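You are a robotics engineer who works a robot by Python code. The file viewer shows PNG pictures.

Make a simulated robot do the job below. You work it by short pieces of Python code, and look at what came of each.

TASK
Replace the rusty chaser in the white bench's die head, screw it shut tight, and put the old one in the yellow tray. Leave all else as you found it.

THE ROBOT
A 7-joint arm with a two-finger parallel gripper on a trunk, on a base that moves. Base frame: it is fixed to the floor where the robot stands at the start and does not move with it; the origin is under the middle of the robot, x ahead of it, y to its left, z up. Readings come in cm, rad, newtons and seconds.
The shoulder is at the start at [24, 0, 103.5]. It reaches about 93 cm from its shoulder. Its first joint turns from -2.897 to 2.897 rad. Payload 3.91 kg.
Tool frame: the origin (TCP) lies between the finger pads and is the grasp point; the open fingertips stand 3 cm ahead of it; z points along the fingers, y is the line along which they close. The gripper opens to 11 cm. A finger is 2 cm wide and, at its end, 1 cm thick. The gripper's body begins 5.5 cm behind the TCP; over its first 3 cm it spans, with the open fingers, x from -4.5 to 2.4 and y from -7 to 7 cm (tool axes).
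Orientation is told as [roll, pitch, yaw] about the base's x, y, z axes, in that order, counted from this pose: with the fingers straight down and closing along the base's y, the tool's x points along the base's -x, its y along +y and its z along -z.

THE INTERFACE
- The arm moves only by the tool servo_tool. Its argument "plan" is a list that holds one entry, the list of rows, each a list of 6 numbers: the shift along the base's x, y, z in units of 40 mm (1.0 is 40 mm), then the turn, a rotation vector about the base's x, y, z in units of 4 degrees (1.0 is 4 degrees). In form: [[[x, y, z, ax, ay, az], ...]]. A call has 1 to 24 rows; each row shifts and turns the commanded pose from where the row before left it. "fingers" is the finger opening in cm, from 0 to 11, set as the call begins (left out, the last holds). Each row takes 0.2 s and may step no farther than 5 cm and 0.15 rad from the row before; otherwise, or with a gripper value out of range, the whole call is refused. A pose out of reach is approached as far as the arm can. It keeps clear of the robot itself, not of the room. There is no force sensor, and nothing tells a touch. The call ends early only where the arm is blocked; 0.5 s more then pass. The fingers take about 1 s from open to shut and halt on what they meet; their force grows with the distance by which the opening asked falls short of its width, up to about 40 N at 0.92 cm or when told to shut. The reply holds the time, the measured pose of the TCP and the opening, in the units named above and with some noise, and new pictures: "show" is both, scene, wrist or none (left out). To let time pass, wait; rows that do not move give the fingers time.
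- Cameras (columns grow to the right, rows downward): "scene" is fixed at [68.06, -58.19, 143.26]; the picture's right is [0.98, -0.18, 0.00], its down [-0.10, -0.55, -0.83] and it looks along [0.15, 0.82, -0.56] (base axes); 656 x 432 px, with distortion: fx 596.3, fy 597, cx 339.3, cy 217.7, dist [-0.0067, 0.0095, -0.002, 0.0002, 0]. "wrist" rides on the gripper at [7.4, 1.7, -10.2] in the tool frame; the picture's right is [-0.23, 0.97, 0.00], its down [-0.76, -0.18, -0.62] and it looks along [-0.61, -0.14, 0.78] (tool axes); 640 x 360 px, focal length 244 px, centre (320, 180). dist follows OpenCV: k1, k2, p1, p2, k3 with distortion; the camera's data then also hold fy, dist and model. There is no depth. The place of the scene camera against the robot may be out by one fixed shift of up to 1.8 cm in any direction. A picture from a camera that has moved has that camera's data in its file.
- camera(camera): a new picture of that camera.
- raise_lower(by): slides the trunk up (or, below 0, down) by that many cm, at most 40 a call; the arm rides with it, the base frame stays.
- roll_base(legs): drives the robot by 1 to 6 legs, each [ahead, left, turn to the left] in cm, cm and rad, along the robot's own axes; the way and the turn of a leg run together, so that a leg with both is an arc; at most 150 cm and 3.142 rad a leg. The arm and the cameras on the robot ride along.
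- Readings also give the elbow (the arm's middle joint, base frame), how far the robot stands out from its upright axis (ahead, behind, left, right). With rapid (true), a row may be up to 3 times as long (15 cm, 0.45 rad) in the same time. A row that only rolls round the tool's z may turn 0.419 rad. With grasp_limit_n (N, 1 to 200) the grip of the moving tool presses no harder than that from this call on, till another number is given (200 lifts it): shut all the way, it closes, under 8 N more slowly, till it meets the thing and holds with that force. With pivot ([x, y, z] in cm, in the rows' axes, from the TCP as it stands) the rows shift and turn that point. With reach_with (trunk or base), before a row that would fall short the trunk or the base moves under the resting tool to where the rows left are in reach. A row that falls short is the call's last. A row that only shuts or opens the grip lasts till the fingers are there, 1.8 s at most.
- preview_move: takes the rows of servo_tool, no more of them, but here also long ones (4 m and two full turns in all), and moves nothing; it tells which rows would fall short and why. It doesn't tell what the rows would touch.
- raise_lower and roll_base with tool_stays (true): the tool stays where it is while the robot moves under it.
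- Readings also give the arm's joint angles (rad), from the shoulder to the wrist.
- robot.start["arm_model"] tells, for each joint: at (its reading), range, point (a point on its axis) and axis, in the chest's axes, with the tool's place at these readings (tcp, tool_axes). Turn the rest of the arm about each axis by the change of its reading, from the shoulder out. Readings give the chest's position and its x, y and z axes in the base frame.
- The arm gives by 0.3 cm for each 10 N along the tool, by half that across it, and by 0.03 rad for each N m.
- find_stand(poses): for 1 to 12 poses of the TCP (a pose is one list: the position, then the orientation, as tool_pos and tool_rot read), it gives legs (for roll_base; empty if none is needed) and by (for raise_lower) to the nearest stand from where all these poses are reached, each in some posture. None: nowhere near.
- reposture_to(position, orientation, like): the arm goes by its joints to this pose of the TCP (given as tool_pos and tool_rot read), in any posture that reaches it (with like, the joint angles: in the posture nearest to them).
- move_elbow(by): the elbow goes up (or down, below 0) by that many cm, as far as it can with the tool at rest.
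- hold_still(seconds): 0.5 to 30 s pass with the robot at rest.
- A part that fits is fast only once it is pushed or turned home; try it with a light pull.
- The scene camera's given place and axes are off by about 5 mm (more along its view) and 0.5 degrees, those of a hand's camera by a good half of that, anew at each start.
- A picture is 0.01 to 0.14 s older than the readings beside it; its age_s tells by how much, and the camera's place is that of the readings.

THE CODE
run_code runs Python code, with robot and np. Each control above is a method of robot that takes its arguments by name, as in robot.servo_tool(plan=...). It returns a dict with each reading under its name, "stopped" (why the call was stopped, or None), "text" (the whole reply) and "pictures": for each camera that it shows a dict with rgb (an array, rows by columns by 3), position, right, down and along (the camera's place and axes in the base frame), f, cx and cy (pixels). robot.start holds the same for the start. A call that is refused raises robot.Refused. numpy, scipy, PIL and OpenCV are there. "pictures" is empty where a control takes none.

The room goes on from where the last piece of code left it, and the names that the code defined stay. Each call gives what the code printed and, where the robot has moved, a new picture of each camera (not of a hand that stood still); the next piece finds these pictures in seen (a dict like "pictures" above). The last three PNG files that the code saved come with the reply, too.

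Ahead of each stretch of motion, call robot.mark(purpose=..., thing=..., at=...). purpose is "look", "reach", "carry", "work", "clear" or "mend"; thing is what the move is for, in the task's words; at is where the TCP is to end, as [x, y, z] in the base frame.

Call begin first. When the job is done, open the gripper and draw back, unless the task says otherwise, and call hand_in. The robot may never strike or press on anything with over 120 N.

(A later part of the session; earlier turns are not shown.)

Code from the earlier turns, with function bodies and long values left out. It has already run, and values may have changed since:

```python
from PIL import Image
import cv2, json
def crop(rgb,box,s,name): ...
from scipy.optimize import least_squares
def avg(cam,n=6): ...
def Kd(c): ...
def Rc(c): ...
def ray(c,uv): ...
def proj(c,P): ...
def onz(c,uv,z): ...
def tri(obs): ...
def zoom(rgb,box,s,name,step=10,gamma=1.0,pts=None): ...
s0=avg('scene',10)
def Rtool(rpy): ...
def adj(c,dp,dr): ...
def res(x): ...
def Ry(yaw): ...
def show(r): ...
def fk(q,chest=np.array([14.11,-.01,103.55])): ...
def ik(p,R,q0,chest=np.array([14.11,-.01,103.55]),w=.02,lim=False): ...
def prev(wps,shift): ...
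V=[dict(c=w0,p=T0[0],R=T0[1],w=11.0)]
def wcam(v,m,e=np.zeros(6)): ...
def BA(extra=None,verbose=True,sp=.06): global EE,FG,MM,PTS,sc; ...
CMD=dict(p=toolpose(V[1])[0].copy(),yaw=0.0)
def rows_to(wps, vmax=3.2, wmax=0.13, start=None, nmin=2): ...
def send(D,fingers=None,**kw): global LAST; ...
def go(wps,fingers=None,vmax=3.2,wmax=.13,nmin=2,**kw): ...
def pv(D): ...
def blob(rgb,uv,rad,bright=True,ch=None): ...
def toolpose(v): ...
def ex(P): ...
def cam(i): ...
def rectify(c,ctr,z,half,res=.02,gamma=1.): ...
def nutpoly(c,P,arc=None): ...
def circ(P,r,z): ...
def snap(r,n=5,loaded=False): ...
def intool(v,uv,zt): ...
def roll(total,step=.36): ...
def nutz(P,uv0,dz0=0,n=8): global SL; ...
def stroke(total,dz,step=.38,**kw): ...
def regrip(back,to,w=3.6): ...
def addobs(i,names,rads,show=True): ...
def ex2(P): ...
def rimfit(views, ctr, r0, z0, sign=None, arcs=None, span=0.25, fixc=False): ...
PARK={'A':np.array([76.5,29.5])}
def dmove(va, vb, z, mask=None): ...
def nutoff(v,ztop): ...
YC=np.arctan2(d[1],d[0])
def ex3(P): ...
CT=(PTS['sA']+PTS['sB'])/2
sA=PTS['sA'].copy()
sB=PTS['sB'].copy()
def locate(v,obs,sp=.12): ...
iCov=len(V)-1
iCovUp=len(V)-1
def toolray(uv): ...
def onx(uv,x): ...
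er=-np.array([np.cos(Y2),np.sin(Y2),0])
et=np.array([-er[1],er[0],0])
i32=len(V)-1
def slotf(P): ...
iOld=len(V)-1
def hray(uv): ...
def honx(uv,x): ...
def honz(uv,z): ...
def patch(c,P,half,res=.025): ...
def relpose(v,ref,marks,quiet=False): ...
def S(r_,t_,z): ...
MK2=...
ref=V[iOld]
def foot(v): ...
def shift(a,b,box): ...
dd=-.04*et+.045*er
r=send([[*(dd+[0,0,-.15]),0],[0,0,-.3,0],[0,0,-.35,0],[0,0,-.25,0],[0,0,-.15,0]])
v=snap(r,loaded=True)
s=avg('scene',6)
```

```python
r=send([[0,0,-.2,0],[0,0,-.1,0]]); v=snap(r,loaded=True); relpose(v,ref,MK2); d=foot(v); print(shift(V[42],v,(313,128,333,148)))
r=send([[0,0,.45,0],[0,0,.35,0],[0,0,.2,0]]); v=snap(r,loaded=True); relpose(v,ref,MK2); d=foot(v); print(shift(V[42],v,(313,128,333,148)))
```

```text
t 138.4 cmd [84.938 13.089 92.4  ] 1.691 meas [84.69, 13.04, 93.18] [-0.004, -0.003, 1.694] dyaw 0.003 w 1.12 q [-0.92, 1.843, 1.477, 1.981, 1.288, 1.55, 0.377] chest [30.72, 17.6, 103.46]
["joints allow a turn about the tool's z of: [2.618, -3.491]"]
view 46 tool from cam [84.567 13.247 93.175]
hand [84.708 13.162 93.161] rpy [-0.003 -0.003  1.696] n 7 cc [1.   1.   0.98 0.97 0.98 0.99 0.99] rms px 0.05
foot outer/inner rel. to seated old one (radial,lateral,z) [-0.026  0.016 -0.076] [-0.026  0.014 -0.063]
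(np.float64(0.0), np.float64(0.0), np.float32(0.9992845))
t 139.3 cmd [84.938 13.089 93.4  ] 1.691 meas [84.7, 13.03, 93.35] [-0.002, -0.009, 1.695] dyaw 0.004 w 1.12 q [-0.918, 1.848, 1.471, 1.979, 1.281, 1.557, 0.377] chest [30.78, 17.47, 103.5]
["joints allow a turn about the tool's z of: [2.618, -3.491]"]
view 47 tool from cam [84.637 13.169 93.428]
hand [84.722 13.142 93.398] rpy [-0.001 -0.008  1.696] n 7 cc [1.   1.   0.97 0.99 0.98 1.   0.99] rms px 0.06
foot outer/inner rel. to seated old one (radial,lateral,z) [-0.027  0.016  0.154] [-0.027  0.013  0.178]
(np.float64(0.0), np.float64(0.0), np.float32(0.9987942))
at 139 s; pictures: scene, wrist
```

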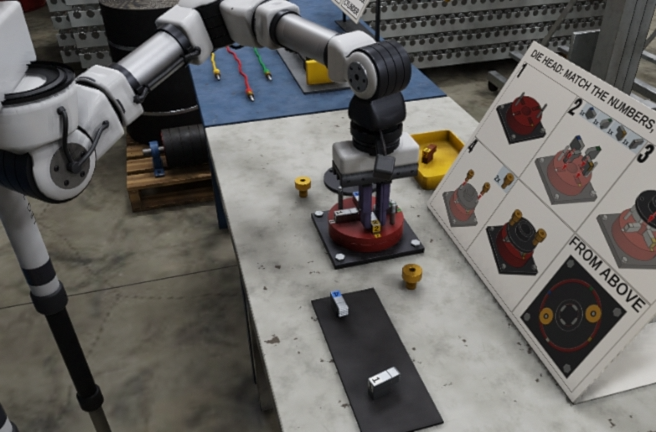

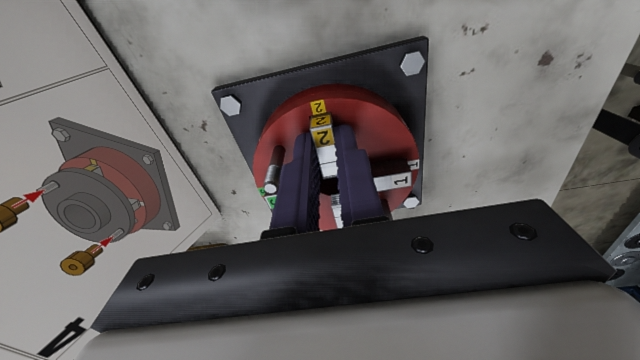

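```python
robot.mark(purpose='work',thing='new chaser number 2 in slot 2',at=[84.75,13.15,93.2])
r=send([[0,0,.4,0],[0,0,.7,0],[0,0,.6,0],[0,0,0,0],[0,0,-.3,0],[0,0,-.25,0]]); v=snap(r,loaded=True); relpose(v,ref,MK2); d=foot(v); print(shift(V[42],v,(313,128,333,148)))
```

```text
t 140.8 cmd [84.938 13.089 94.55 ] 1.691 meas [84.65, 13.14, 94.75] [-0.001, -0.006, 1.695] dyaw 0.004 w 1.12 q [-0.923, 1.861, 1.449, 1.969, 1.258, 1.573, 0.386] chest [30.78, 17.46, 103.51]
["joints allow a turn about the tool's z of: [2.618, -3.491]"]
view 48 tool from cam [84.62  13.292 94.72 ]
hand [84.708 13.21  94.641] rpy [-0.    -0.005  1.694] n 7 cc [1.   0.99 0.95 0.98 0.98 0.99 0.98] rms px 0.08
foot outer/inner rel. to seated old one (radial,lateral,z) [-0.084  0.004  1.401] [-0.084  0.006  1.419]
(np.float64(0.0), np.float64(0.0), np.float32(0.9994728))
at 141 s; pictures: scene, wrist
```

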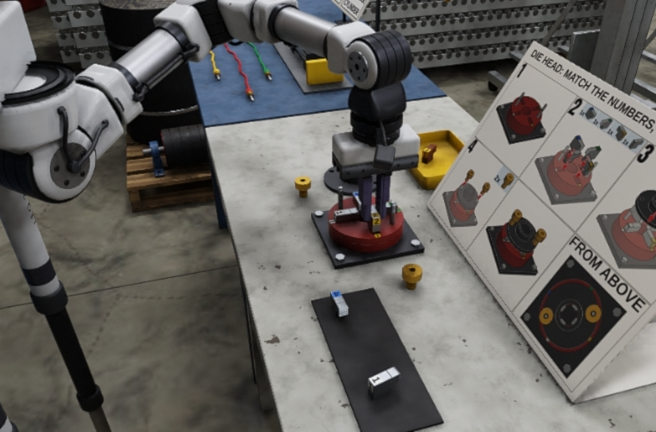

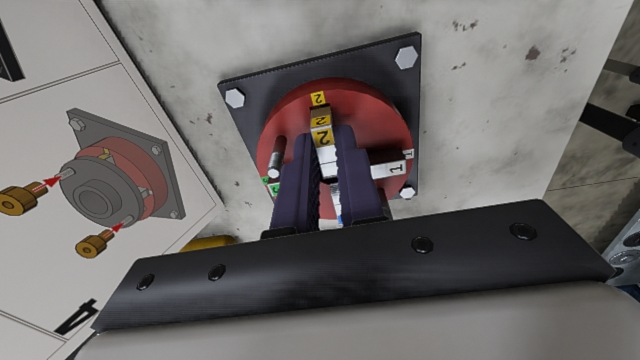

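```python
dd=.035*er
r=send([[*(dd+[0,0,-.15]),0],[0,0,-.3,0],[0,0,-.35,0]]); v=snap(r,loaded=True); relpose(v,ref,MK2); d=foot(v)
if d[0][2]<1.0:
    r=send([[0,0,-.35,0],[0,0,-.4,0],[0,0,-.4,0],[0,0,-.3,0]]); v=snap(r,loaded=True); relpose(v,ref,MK2); d=foot(v); print(shift(V[42],v,(313,128,333,148)))
```

```text
t 141.8 cmd [84.942 13.055 93.75 ] 1.691 meas [84.72, 13.12, 93.73] [-0.001, -0.006, 1.695] dyaw 0.004 w 1.12 q [-0.92, 1.852, 1.464, 1.974, 1.272, 1.56, 0.382] chest [30.79, 17.46, 103.51]
["joints allow a turn about the tool's z of: [2.618, -3.491]"]
view 49 tool from cam [84.642 13.095 93.758]
hand [84.733 13.157 93.798] rpy [ 0.    -0.006  1.694] n 7 cc [1.   1.   0.97 0.99 0.97 0.99 0.99] rms px 0.06
foot outer/inner rel. to seated old one (radial,lateral,z) [-0.029  0.021  0.557] [-0.029  0.022  0.576]
t 142.8 cmd [84.942 13.055 92.3  ] 1.691 meas [84.71, 13.05, 93.1] [-0.004, -0.004, 1.694] dyaw 0.003 w 1.12 q [-0.92, 1.841, 1.477, 1.981, 1.288, 1.55, 0.377] chest [30.59, 17.74, 103.55]
["joints allow a turn about the tool's z of: [2.618, -3.491]"]
view 50 tool from cam [84.548 13.148 93.189]
hand [84.715 13.159 93.157] rpy [-0.003 -0.004  1.695] n 7 cc [1.   1.   0.98 0.96 0.98 0.99 0.99] rms px 0.05
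foot outer/inner rel. to seated old one (radial,lateral,z) [-0.024  0.021 -0.08 ] [-0.024  0.02  -0.067]
(np.float64(0.0), np.float64(0.0), np.float32(0.99895734))
at 143 s; pictures: scene, wrist
```

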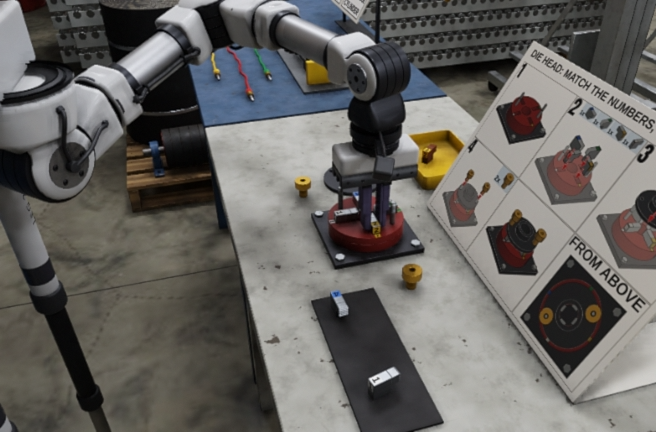

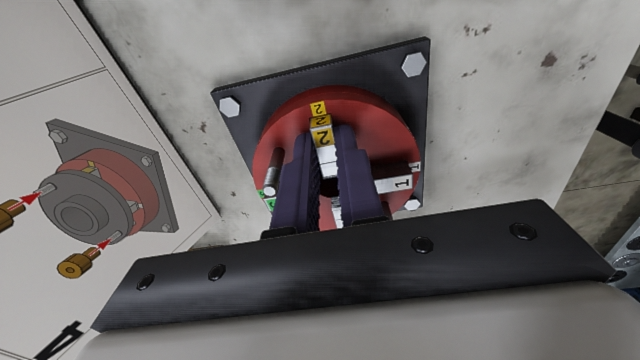

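```python
r=send([[0,0,.4,0],[0,0,.28,0]])
robot.mark(purpose='clear',thing='new chaser number 2',at=[84.9,13.1,97.3])
r=send([[0,0,0,0],[0,0,.3,0],[0,0,.9,0],[0,0,1.4,0],[0,0,1.2,0],[0,0,.5,0]],fingers=1.8); v=snap(r,loaded=True)
relpose(v,V[i32],MK2)
a=rectify(wcam(v,MM,v['e']),CT+3*er,91.22,2.6,.01,.7); b=rectify(wcam(V[i32],MM,V[i32]['e']),CT+3*er,91.22,2.6,.01,.7)
Image.fromarray(np.hstack([a,b])).save('b.png')
W=[((85.1,16,98),1.8),((85.7,29,97.3),2.35),((85.85,33,95),YC),((85.85,33,93.0),YC)]
D=rows_to(W,vmax=3); print(len(D),pv(D))
robot.mark(purpose='reach',thing='die head cover',at=[85.65,33,93])
r=send(D,fingers=6.2); v=snap(r,loaded=True); s=avg('scene',6)
zoom(v['c']['rgb'],(180,0,480,230),4,'a.png',gamma=.6)
zoom(s['rgb'],(320,180,410,250),12,'c.png',gamma=.7)
```

```text
t 143.4 cmd [84.942 13.055 92.98 ] 1.691 meas [84.73, 13.06, 93.11] [0.002, -0.002, 1.694] dyaw 0.003 w 1.12 q [-0.92, 1.843, 1.475, 1.979, 1.283, 1.552, 0.379] chest [30.67, 17.54, 103.43]
["joints allow a turn about the tool's z of: [2.618, -3.491]"]
t 145.5 cmd [84.942 13.055 97.28 ] 1.691 meas [84.69, 12.94, 97.52] [0.002, -0.002, 1.696] dyaw 0.005 w 1.84 q [-0.922, 1.894, 1.4, 1.939, 1.208, 1.611, 0.394] chest [30.68, 17.53, 103.45]
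["joints allow a turn about the tool's z of: [2.618, -3.491]"]
view 51 tool from cam [84.656 13.079 97.396]
hand [84.691 13.049 97.56 ] rpy [ 0.001 -0.002  1.696] n 7 cc [1.   1.   0.99 0.97 0.98 0.98 0.99] rms px 0.05
10 every row is in reach
t 148.0 cmd [85.85 33.   93.  ] 2.475 meas [85.63, 33.03, 93.08] [0.001, 0.001, 2.473] dyaw -0.002 w 6.23 q [-1.297, 1.85, 1.513, 1.869, 1.285, 1.541, 0.091] chest [30.68, 17.53, 103.46]
["joints allow a turn about the tool's z of: [2.967, -1.92]"]
view 52 tool from cam [85.42  32.989 93.133]
at 148 s; pictures: scene, wrist, b.png, a.png, c.png
```

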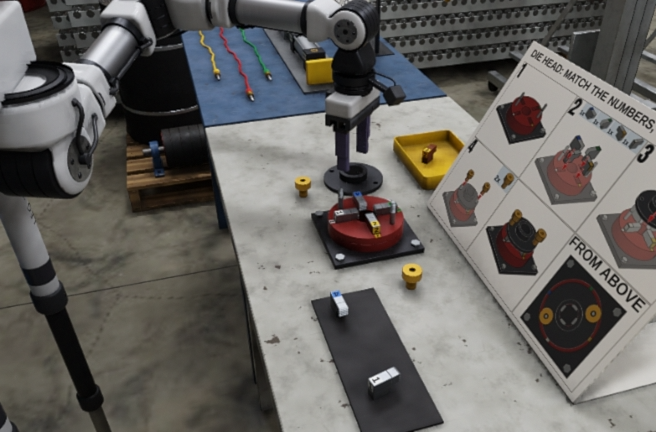

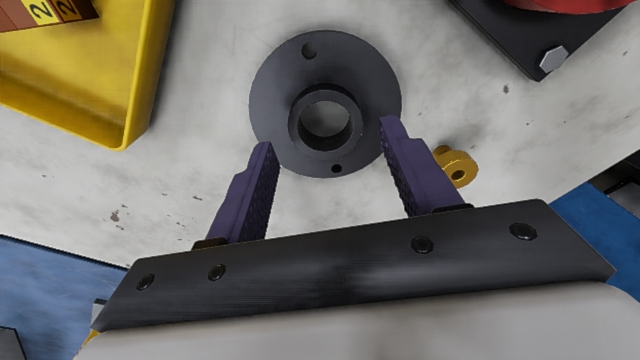

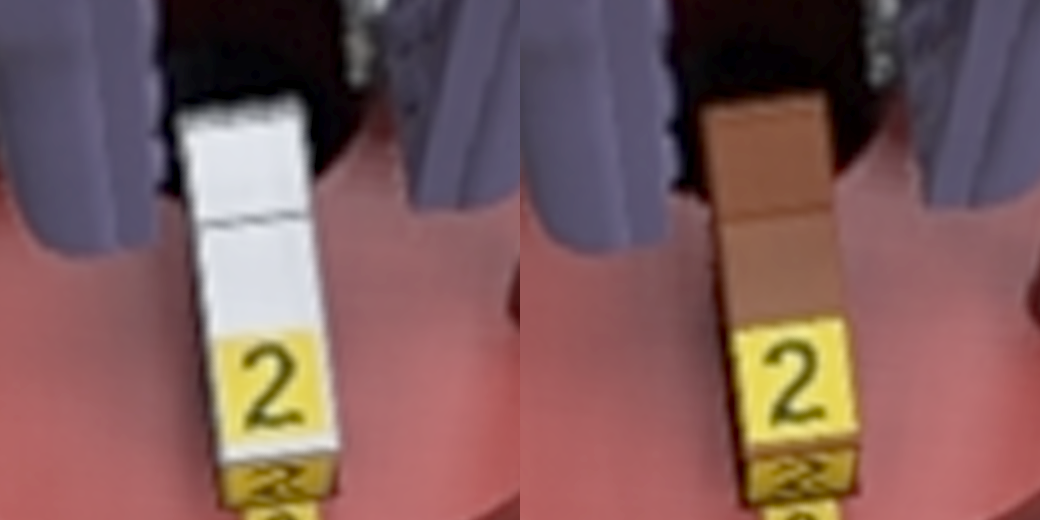

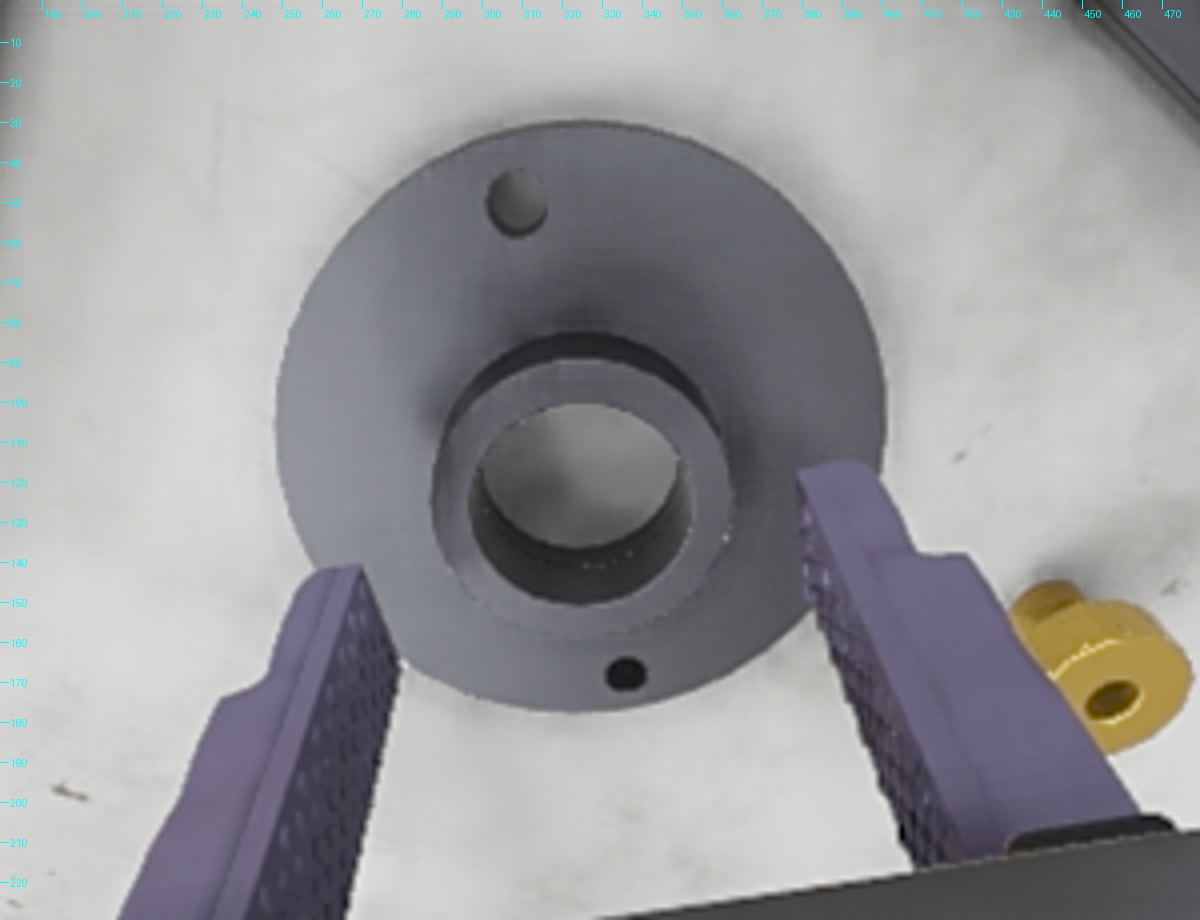

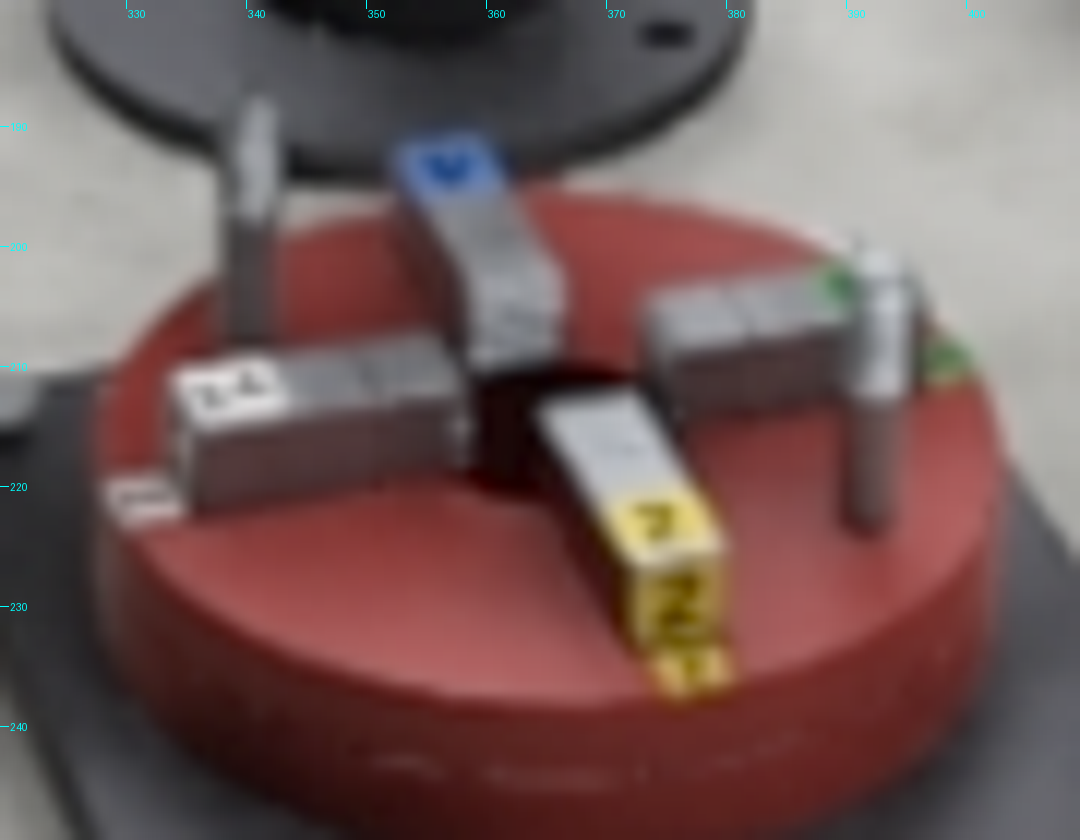

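```python
def circfit(c,ctr,r0,z,arc=(0,360),span=.2):
    g=cv2.GaussianBlur(np.sqrt(c['rgb'].astype(np.float32)),(0,0),.5); ctr=np.array(ctr[:2],float)
    for it in range(2):
        E=[]
        for t in np.radians(np.arange(*arc,4.)):
            rr=r0+np.linspace(-span,span,41); X=np.c_[ctr[0]+rr*np.cos(t),ctr[1]+rr*np.sin(t),np.full(41,z)]; uv=proj(c,X).astype(np.float32)
            p=cv2.remap(g,uv[None,:,0],uv[None,:,1],cv2.INTER_CUBIC)[0]; d=np.linalg.norm(np.gradient(cv2.GaussianBlur(p[None],(0,0),1.5)[0],axis=0),axis=1); k=d.argmax()
            if 2<k<38: E.append(X[k,:2])
        E=np.array(E); o=least_squares(lambda x:np.r_[np.linalg.norm(E-x[:2],axis=1)-x[2],(x[2]-r0)*3],[*ctr,r0],loss='cauchy',f_scale=.02); ctr=o.x[:2]
    return o.x
def holes(v,zplate,uvs):
    c=wcam(v,MM,v.get('e',np.zeros(6))); return [circfit(c,onz(c,uv,zplate),.47,zplate,span=.12) for uv in uvs]
def line(H): d=H[1][:2]-H[0][:2]; return (H[0][:2]+H[1][:2])/2,np.arctan2(d[1],d[0]),np.linalg.norm(d)
H=holes(v,86.9,[(308.6,50),(336,168)]); print(H,line(H)); p,R=toolpose(v); print(p)
H0=holes(V[30],86.9,[(307.8,65.3),(338.5,194.5)]); print(H0,line(H0),toolpose(V[30])[0])
ctr,yl,_=line(H); c0,y0,_=line(H0); p0=toolpose(V[30])[0]
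T=CMD['p']+np.r_[ctr-(c0-p0[:2])-p[:2],0]; T[2]=89.95; YG=CMD['yaw']+.005
print(T)
robot.mark(purpose='reach',thing='die head cover',at=T.tolist())
r=go([(T,YG)],vmax=1.4); v=snap(r,loaded=True)
H=holes(v,86.9,[(307.8,65.3),(338.5,194.5)]); print(H,line(H),toolpose(v)[0])
zoom(v['c']['rgb'],(180,0,480,230),4,'a.png',gamma=.6,pts=[(307.8,65.3),(338.5,194.5)])
```

```text
[array([89.096, 30.188,  0.461]), array([82.18 , 35.665,  0.416])] (array([85.638, 32.927]), np.float64(2.4718098461547386), np.float64(8.822130043249938))
[85.525 33.009 93.106]
[array([89.113, 30.232,  0.453]), array([82.195, 35.67 ,  0.418])] (array([85.654, 32.951]), np.float64(2.475485224483155), np.float64(8.799450207504574)) [85.63  32.965 89.997]
[85.938 32.932 89.95 ]
t 149.3 cmd [85.938 32.932 89.95 ] 2.48 meas [85.6, 32.88, 90.2] [0.001, -0.001, 2.485] dyaw 0.005 w 6.23 q [-1.286, 1.819, 1.564, 1.885, 1.332, 1.501, 0.068] chest [30.68, 17.53, 103.45]
["joints allow a turn about the tool's z of: [2.967, -2.793]"]
view 53 tool from cam [85.578 32.783 90.178]
[array([89.015, 30.224,  0.463]), array([82.063, 35.697,  0.426])] (array([85.539, 32.961]), np.float64(2.4746894435209104), np.float64(8.847578944169678)) [85.589 32.831 90.189]
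at 149 s; pictures: scene, wrist, a.png
```

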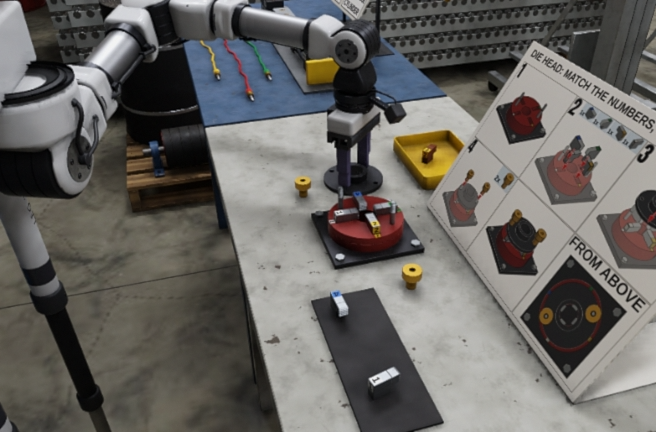

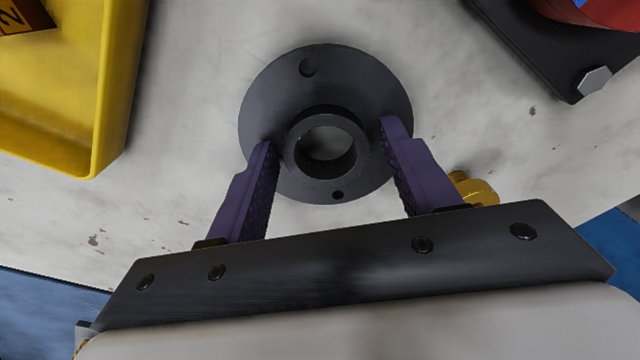

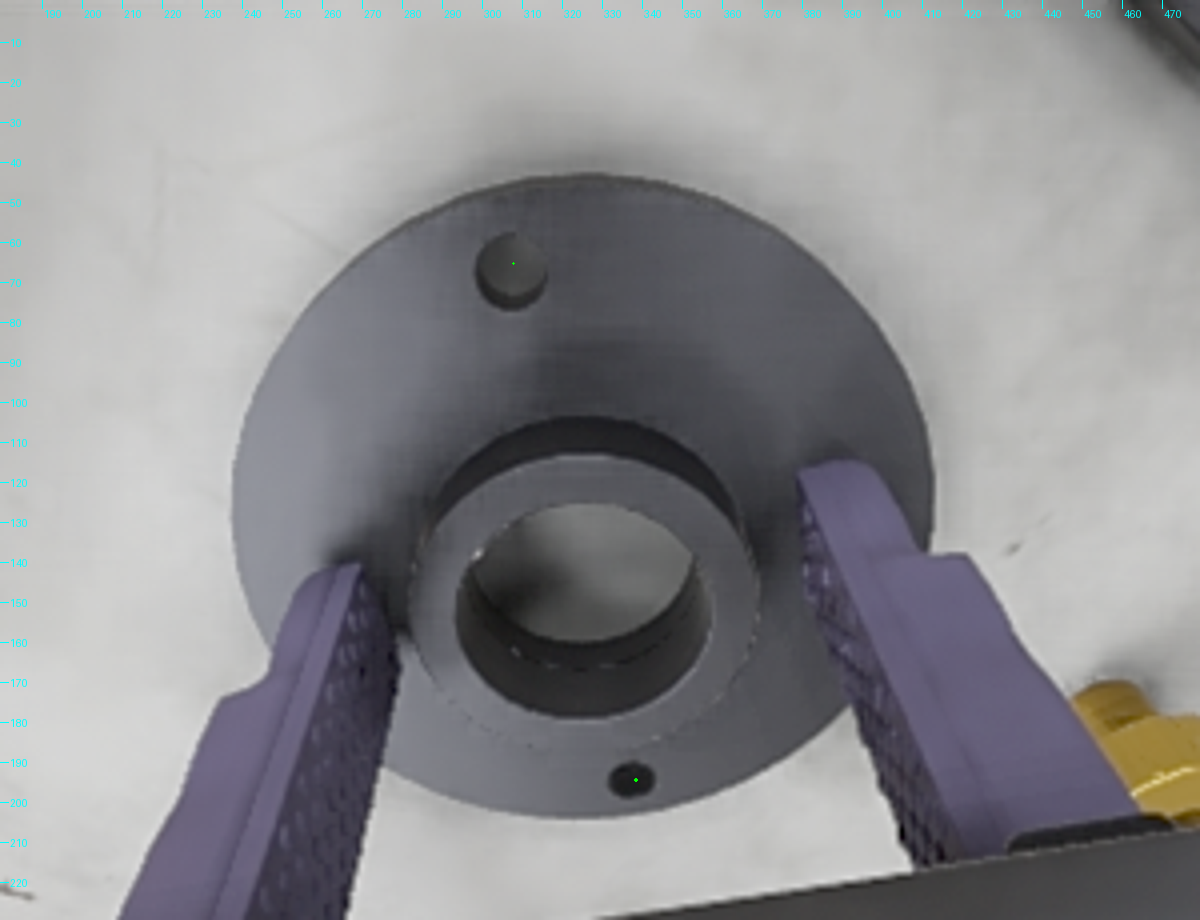

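```python
robot.mark(purpose='work',thing='die head cover',at=[85.6,32.95,90.05])
r=send([[-.04,.08,-.1,0],[0,0,0,0],[0,0,0,0],[0,0,0,0]],fingers=0); v=snap(r,loaded=True); iC2=len(V)-1
if 4.8<r['gripper_width']<5.1:
    p=CMD['p'].copy()
    W=[((p[0],p[1],93.5),YG),((85.7,31,97.6),YG),((85.2,26,99.2),YG),((84.75,18,99.2),YC),((84.65,16.48,98.7),YC),((84.65,16.48,97.85),YC)]
    D=rows_to(W,vmax=2.6); print(len(D),pv(D))
    robot.mark(purpose='carry',thing='die head cover onto the studs',at=[84.37,16.48,95.05])
    r=send(D); v=snap(r,loaded=True); s=avg('scene',6)
    zoom(v['c']['rgb'],(180,0,480,230),4,'a.png',gamma=.6,pts=proj(wcam(v,MM),list(PTS.values())))
    zoom(s['rgb'],(315,160,415,250),10,'b.png',gamma=.6)
```

```text
t 150.6 cmd [85.898 33.012 89.85 ] 2.48 meas [85.7, 32.98, 89.99] [0.002, 0.001, 2.481] dyaw 0.001 w 4.94 q [-1.288, 1.817, 1.566, 1.883, 1.333, 1.501, 0.072] chest [30.68, 17.53, 103.45]
["joints allow a turn about the tool's z of: [2.967, -2.793]"]
view 54 tool from cam [85.532 33.055 89.992]
12 every row is in reach
t 153.5 cmd [84.65 16.48 97.85] 2.475 meas [84.5, 16.37, 97.87] [0.004, -0.003, 2.477] dyaw 0.002 w 4.94 q [-1.014, 1.92, 1.405, 1.95, 1.183, 1.588, -0.304] chest [30.85, 17.62, 103.7]
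["joints allow a turn about the tool's z of: [3.316, -2.793]"]
view 55 tool from cam [84.306 16.401 97.92 ]
at 153 s; pictures: scene, wrist, a.png, b.png
```

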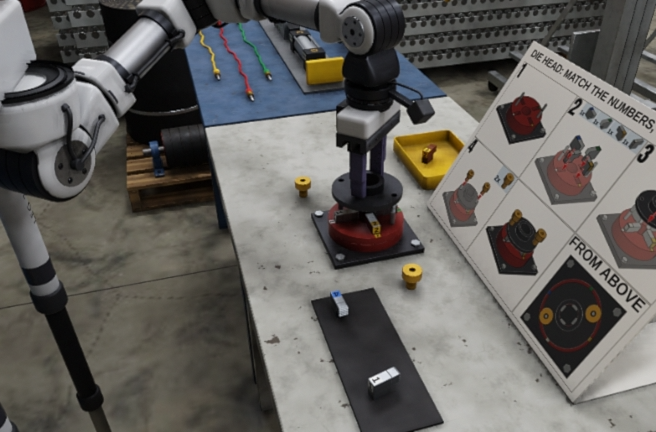

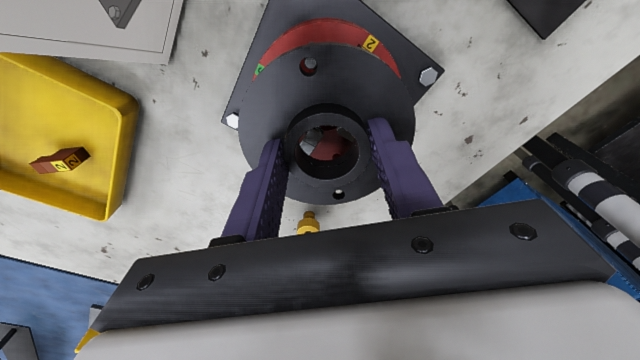

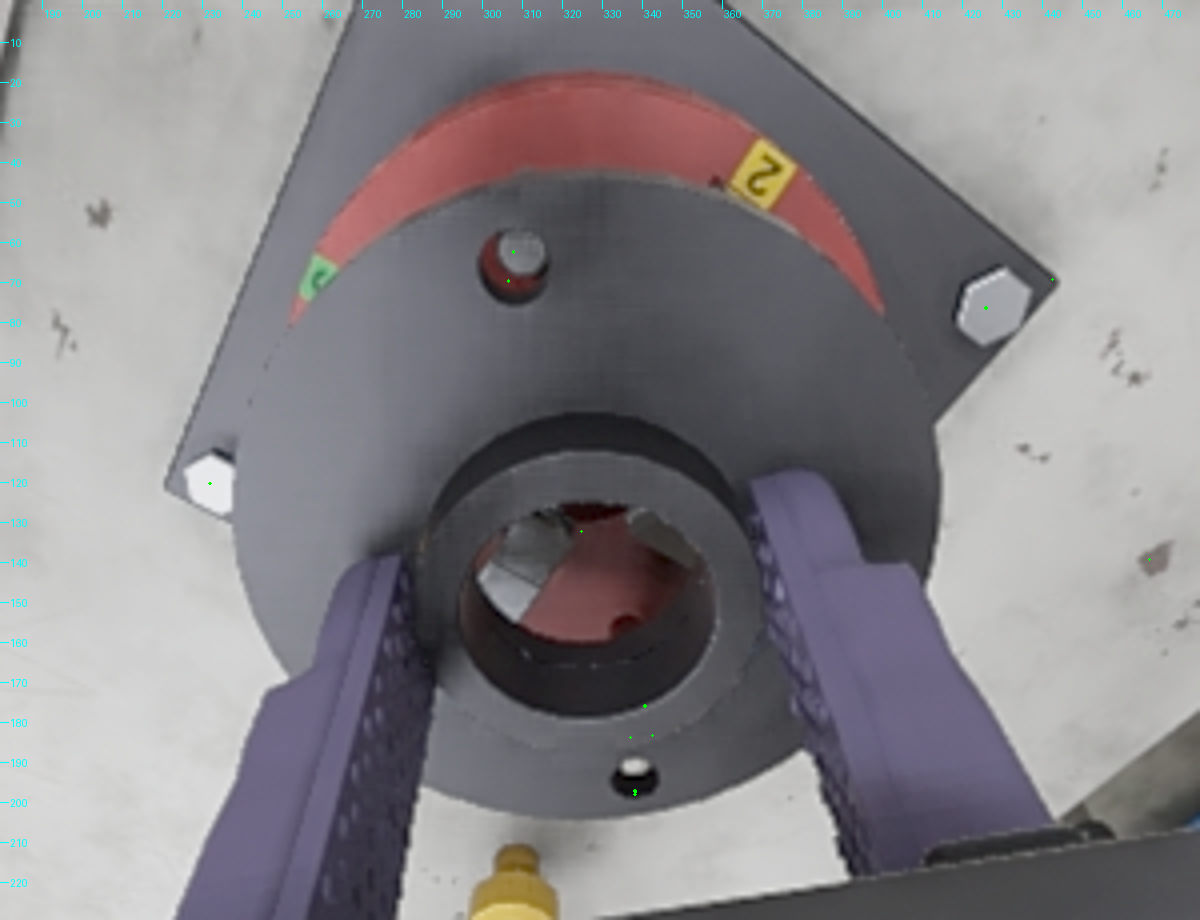

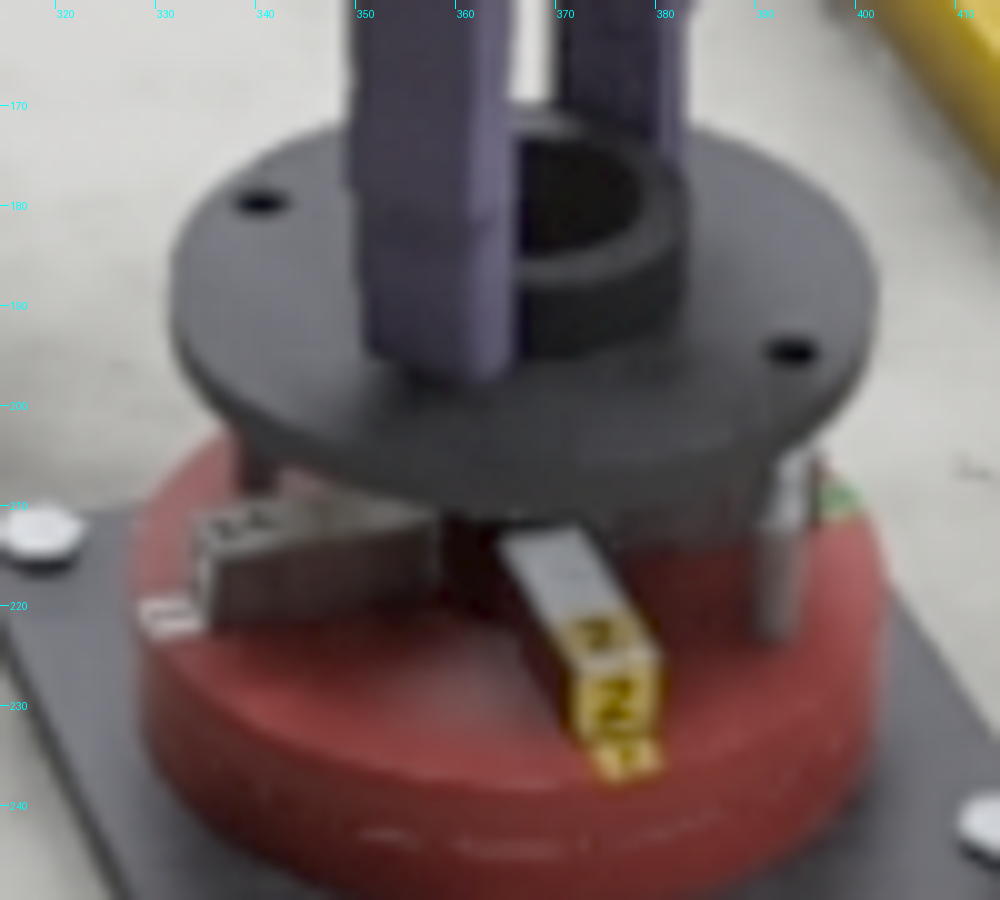

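```python
V[26]['e']=EE[26]; c26=cam(26)
MKC=[(PTS['b1'],.85),(PTS['c1'],1.2),(onz(c26,(205.5,50),86.13),.9),(onz(c26,(196.5,79),86.13),1.0),(onz(c26,(458,88),86.13),1.3),(onz(c26,(435,110),86.13),.9),(S(5.55,0,89.72),.35),(onz(c26,(229,115.5),87.5),.55)]
def coverstate(v,uvs=((307.8,65.5),(338.3,194.5)),dz=3.11):
    p,R=relpose(v,V[26],MKC); H=holes(v,p[2]-dz,uvs)
    dB=H[0][:2]-sB[:2]; dA=H[1][:2]-sA[:2]; c_,y_,l_=line(H); ys=np.arctan2(*(sA-sB)[1::-1])
    print('hole-stud B',dB,'A',dA,'mean',(dA+dB)/2,'dyaw %.4f'%(y_-ys),'len %.3f'%l_,'plate top z %.2f'%(p[2]-dz)); return (dA+dB)/2,y_-ys
V[iCovUp].pop('e',None); coverstate(V[iCovUp]); off,dy=coverstate(v)
relpose(V[iCov],V[26],MKC)
print(shift(V[iCovUp],v,(290,100,365,140)),shift(V[iCovUp],v,(328,184,348,202)))
c=wcam(v,MM,v['e']); print('stud B seen',onz(c,(309.8,62.3),93.5),sB)
zoom(v['c']['rgb'],(290,48,326,84),24,'a.png',gamma=.7,step=2)
```

```text
hand [84.412 16.486 98.644] rpy [0.    0.003 2.482] n 8 cc [1.   1.   1.   0.99 1.   0.99 0.96 0.99] rms px 0.04
hole-stud B [ 0.082 -0.01 ] A [ 0.059 -0.01 ] mean [ 0.071 -0.01 ] dyaw 0.0016 len 8.793 plate top z 95.53
hand [84.484 16.47  97.909] rpy [ 0.002 -0.001  2.478] n 8 cc [0.99 0.99 0.99 0.99 1.   0.99 0.96 0.99] rms px 0.05
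hole-stud B [ 0.106 -0.027] A [0.157 0.007] mean [ 0.131 -0.01 ] dyaw -0.0066 len 8.757 plate top z 94.80
hand [84.379 16.514 95.031] rpy [-0.     0.002  2.483] n 8 cc [0.97 0.99 1.   0.99 0.99 0.99 0.94 0.99] rms px 0.09
(np.float64(0.125), np.float64(0.25), np.float32(0.640486)) (np.float64(-0.375), np.float64(-0.125), np.float32(0.9876954))
stud B seen [87.819 13.78  93.5  ] [87.809 13.764 93.502]
at 153 s; pictures: a.png
```

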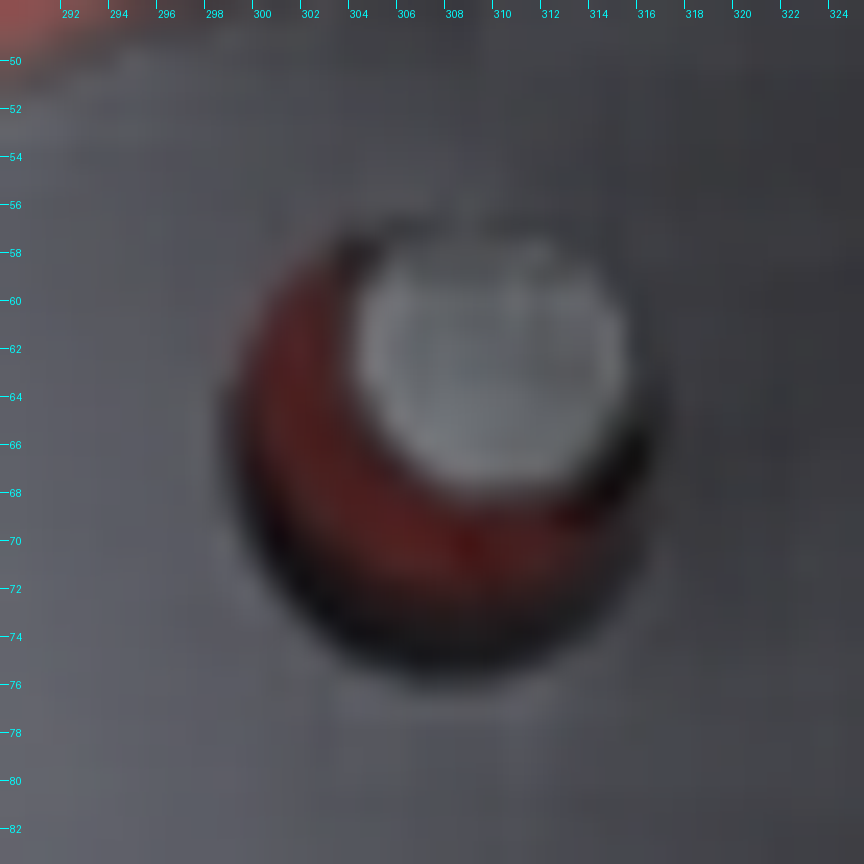

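```python
r=send([[-.07,.005,-.22,.004],[-.03,0,-.16,.002]]); v=snap(r,loaded=True); off,dy=coverstate(v)
zoom(v['c']['rgb'],(290,48,326,84),24,'a.png',gamma=.7,step=2)
```

```text
t 154.1 cmd [84.55  16.485 97.47 ] 2.481 meas [84.36, 16.42, 97.48] [0.004, -0.001, 2.483] dyaw 0.002 w 4.94 q [-1.018, 1.918, 1.41, 1.958, 1.187, 1.583, -0.314] chest [30.86, 17.62, 103.7]
["joints allow a turn about the tool's z of: [3.316, -2.793]"]
view 56 tool from cam [84.194 16.468 97.476]
hand [84.338 16.497 97.576] rpy [ 0.003 -0.001  2.486] n 8 cc [0.99 0.99 1.   0.99 1.   0.99 0.97 1.  ] rms px 0.06
hole-stud B [-0.022  0.024] A [-0.013  0.004] mean [-0.017  0.014] dyaw 0.0012 len 8.755 plate top z 94.47
at 154 s; pictures: scene, wrist, a.png
```

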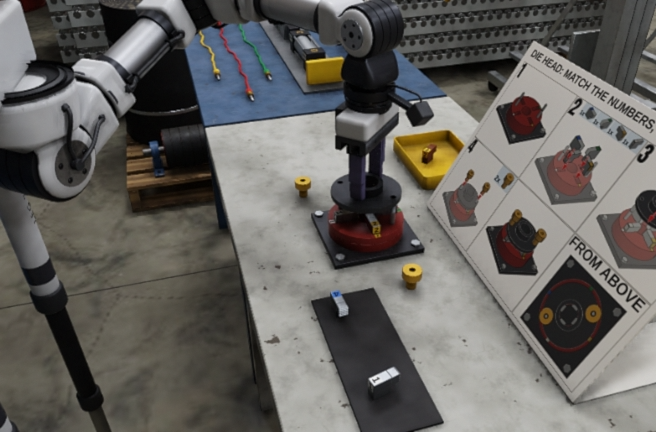

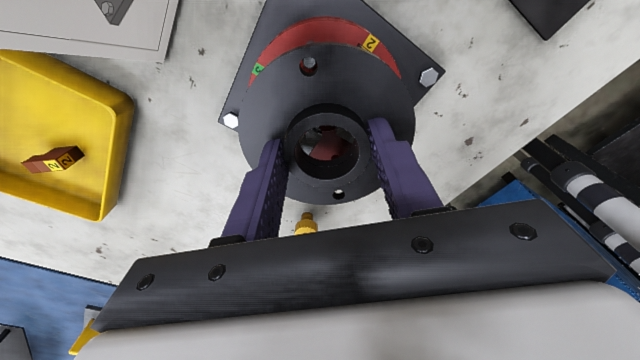

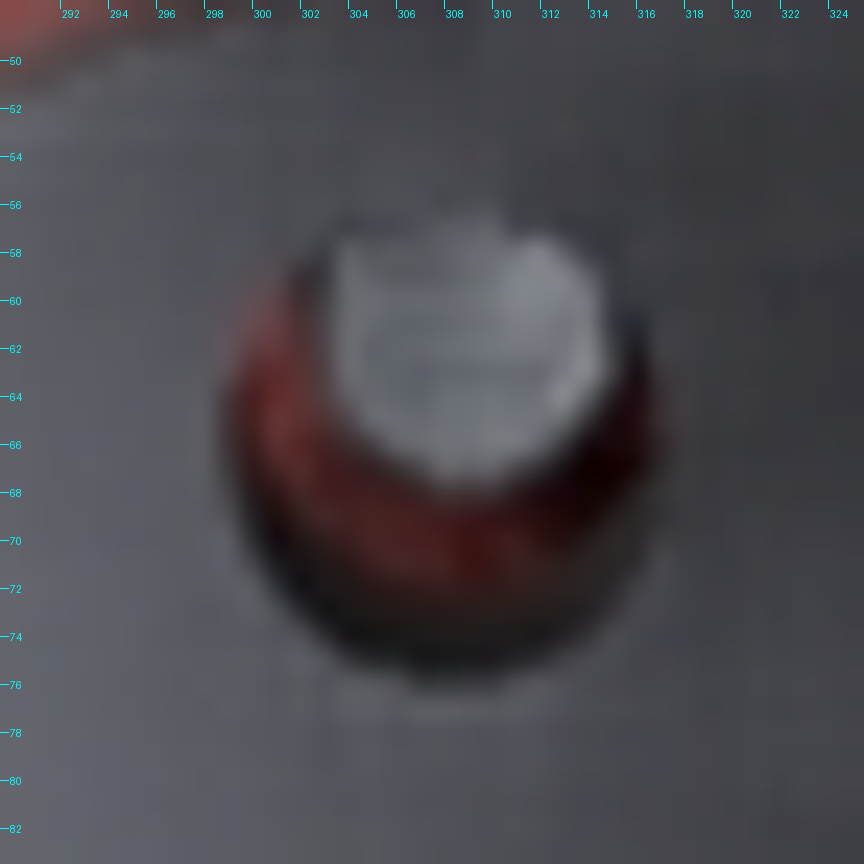

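```python
r=send([[.02,0,-.15,0],[0,0,-.3,0],[0,0,-.35,0]]); v=snap(r,loaded=True); p,R=relpose(v,V[26],MKC)
print(shift(V[56],v,(345,80,410,115)))
if p[2]<96.95:
    r=send([[0,0,-.4,0],[0,0,-.5,0],[0,0,-.5,0],[0,0,-.4,0],[0,0,-.3,0]]); v=snap(r,loaded=True); p,R=relpose(v,V[26],MKC)
s=avg('scene',6)
zoom(v['c']['rgb'],(180,0,480,230),4,'a.png',gamma=.6)
zoom(s['rgb'],(315,160,415,250),10,'b.png',gamma=.6)
```

```text
t 155.0 cmd [84.57  16.485 96.67 ] 2.481 meas [84.45, 16.54, 96.7] [0.004, -0.001, 2.483] dyaw 0.002 w 4.94 q [-1.016, 1.908, 1.424, 1.965, 1.201, 1.571, -0.314] chest [30.86, 17.62, 103.69]
["joints allow a turn about the tool's z of: [3.316, -2.793]"]
view 57 tool from cam [84.359 16.566 96.861]
hand [84.405 16.532 96.79 ] rpy [ 0.003 -0.     2.485] n 8 cc [0.98 0.99 1.   0.99 1.   0.99 0.94 1.  ] rms px 0.06
(np.float64(2.0), np.float64(2.0), np.float32(0.9568184))
t 156.2 cmd [84.57  16.485 94.57 ] 2.481 meas [84.32, 16.43, 94.9] [0.003, 0.002, 2.483] dyaw 0.002 w 4.94 q [-1.018, 1.89, 1.454, 1.986, 1.23, 1.545, -0.326] chest [30.83, 17.61, 103.72]
["joints allow a turn about the tool's z of: [3.316, -2.793]"]
view 58 tool from cam [84.146 16.559 95.027]
hand [84.32  16.509 95.067] rpy [0.002 0.002 2.486] n 8 cc [0.97 0.99 0.99 0.99 1.   1.   0.95 0.99] rms px 0.10
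at 156 s; pictures: scene, wrist, a.png, b.png
```

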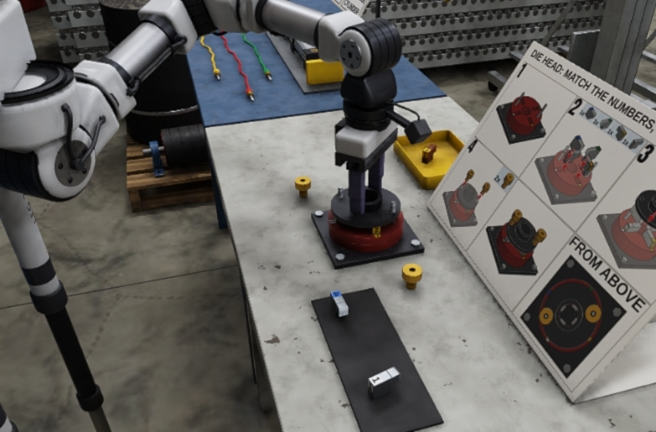

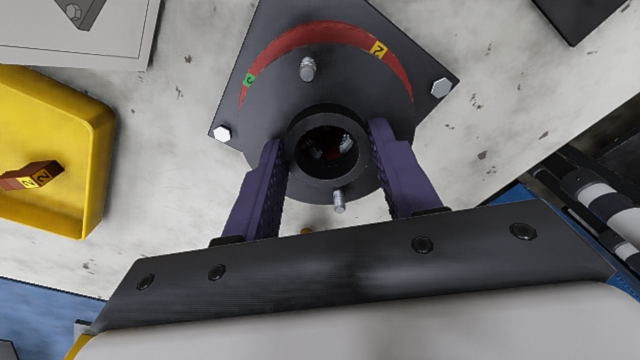

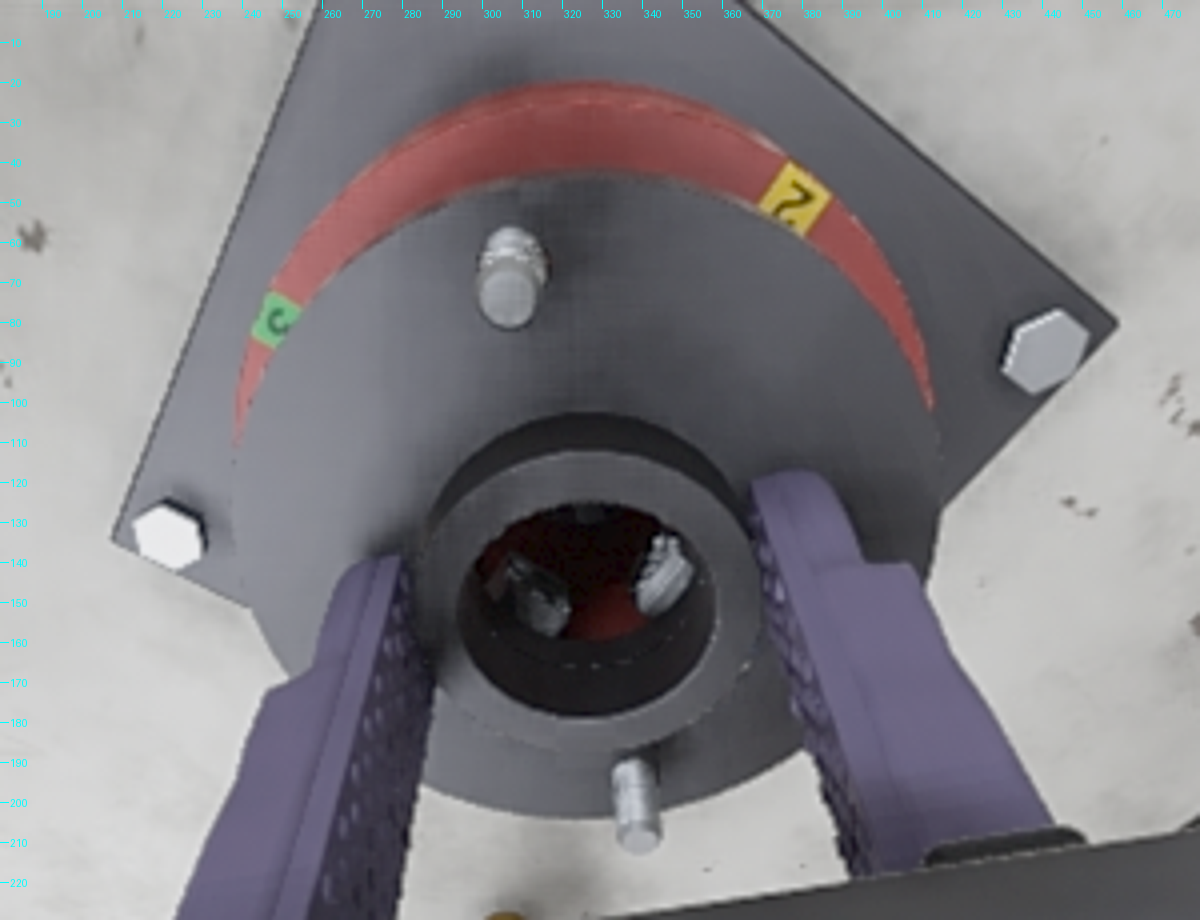

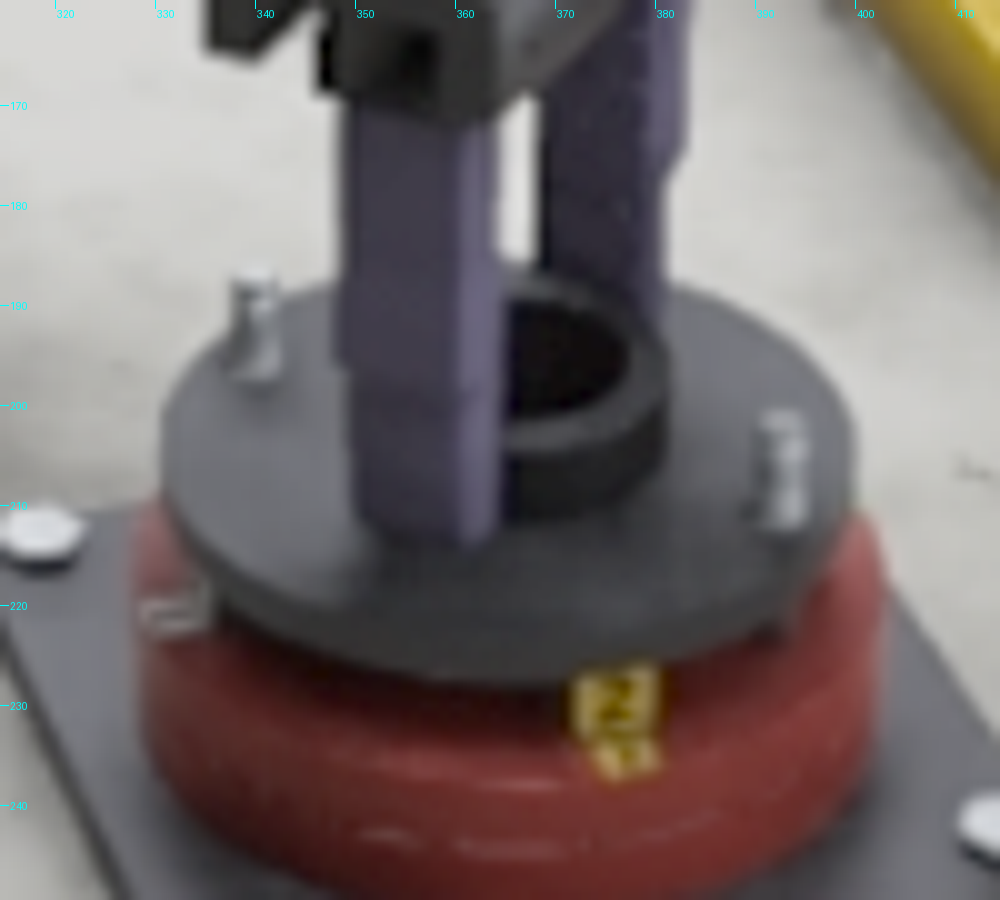

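```python
robot.mark(purpose='clear',thing='die head cover',at=[84.5,16.5,97.5])
r=send([[0,0,.38,0],[0,0,0,0]])
r=send([[0,0,0,0],[0,0,.4,0],[0,0,1.0,0],[0,0,1.2,0]],fingers=6.0)
W=[((85,14.5,98.8),2.65),((87.8,5.5,97.5),3.25),((88.6,3.25,95),3.45),((88.6,3.25,93.8),3.45)]
D=rows_to(W,vmax=2.6,wmax=.14); print(len(D),pv(D))
robot.mark(purpose='reach',thing='second die head nut',at=[88.25,3.2,93.8])
r=send(D,fingers=4.0); v=snap(r,loaded=True); s=avg('scene',8); sCov=s
c=wcam(v,MM); uv=proj(c,PARK['B'])[0]; uv=blob(v['c']['rgb'],uv,11,0); P=onz(c,uv,89.18); print(uv,P,toolpose(v)[0],nutpoly(c,P))
zoom(v['c']['rgb'],(270,80,390,200),7,'a.png',gamma=.6,pts=[uv])
zoom(np.hstack([s0['rgb'][165:260,315:415],s['rgb'][165:260,315:415]]),(0,0,200,95),6,'b.png',gamma=.6,step=0)
```

```text
t 156.7 cmd [84.57  16.485 94.95 ] 2.481 meas [84.32, 16.43, 94.9] [0.003, 0.001, 2.483] dyaw 0.002 w 4.94 q [-1.018, 1.89, 1.452, 1.986, 1.23, 1.545, -0.326] chest [30.88, 17.61, 103.68]
["joints allow a turn about the tool's z of: [3.316, -2.793]"]
t 158.4 cmd [84.57  16.485 97.55 ] 2.481 meas [84.35, 16.38, 97.55] [0.003, 0.001, 2.483] dyaw 0.002 w 6.03 q [-1.018, 1.918, 1.412, 1.96, 1.189, 1.58, -0.316] chest [30.84, 17.61, 103.7]
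["joints allow a turn about the tool's z of: [3.316, -2.793]"]
10 every row is in reach
t 160.8 cmd [88.6   3.25 93.8 ] 3.45 meas [88.29, 3.14, 93.97] [-0.002, -0.004, -2.831] dyaw 0.002 w 4.03 q [-0.623, 1.916, 1.567, 1.775, 1.229, 1.508, -1.452] chest [30.82, 17.49, 103.43]
["joints allow a turn about the tool's z of: [4.538, -1.571]"]
view 59 tool from cam [88.139  3.016 93.892]
(323.19, 130.7) [88.112  3.231 89.18 ] [88.215  3.078 93.931] {'r': np.float64(1.358), 'off': array([ 0.012, -0.033]), 'amp': np.float64(0.0324), 'vertex_deg': np.float64(7.1)}
at 161 s; pictures: scene, wrist, a.png, b.png
```

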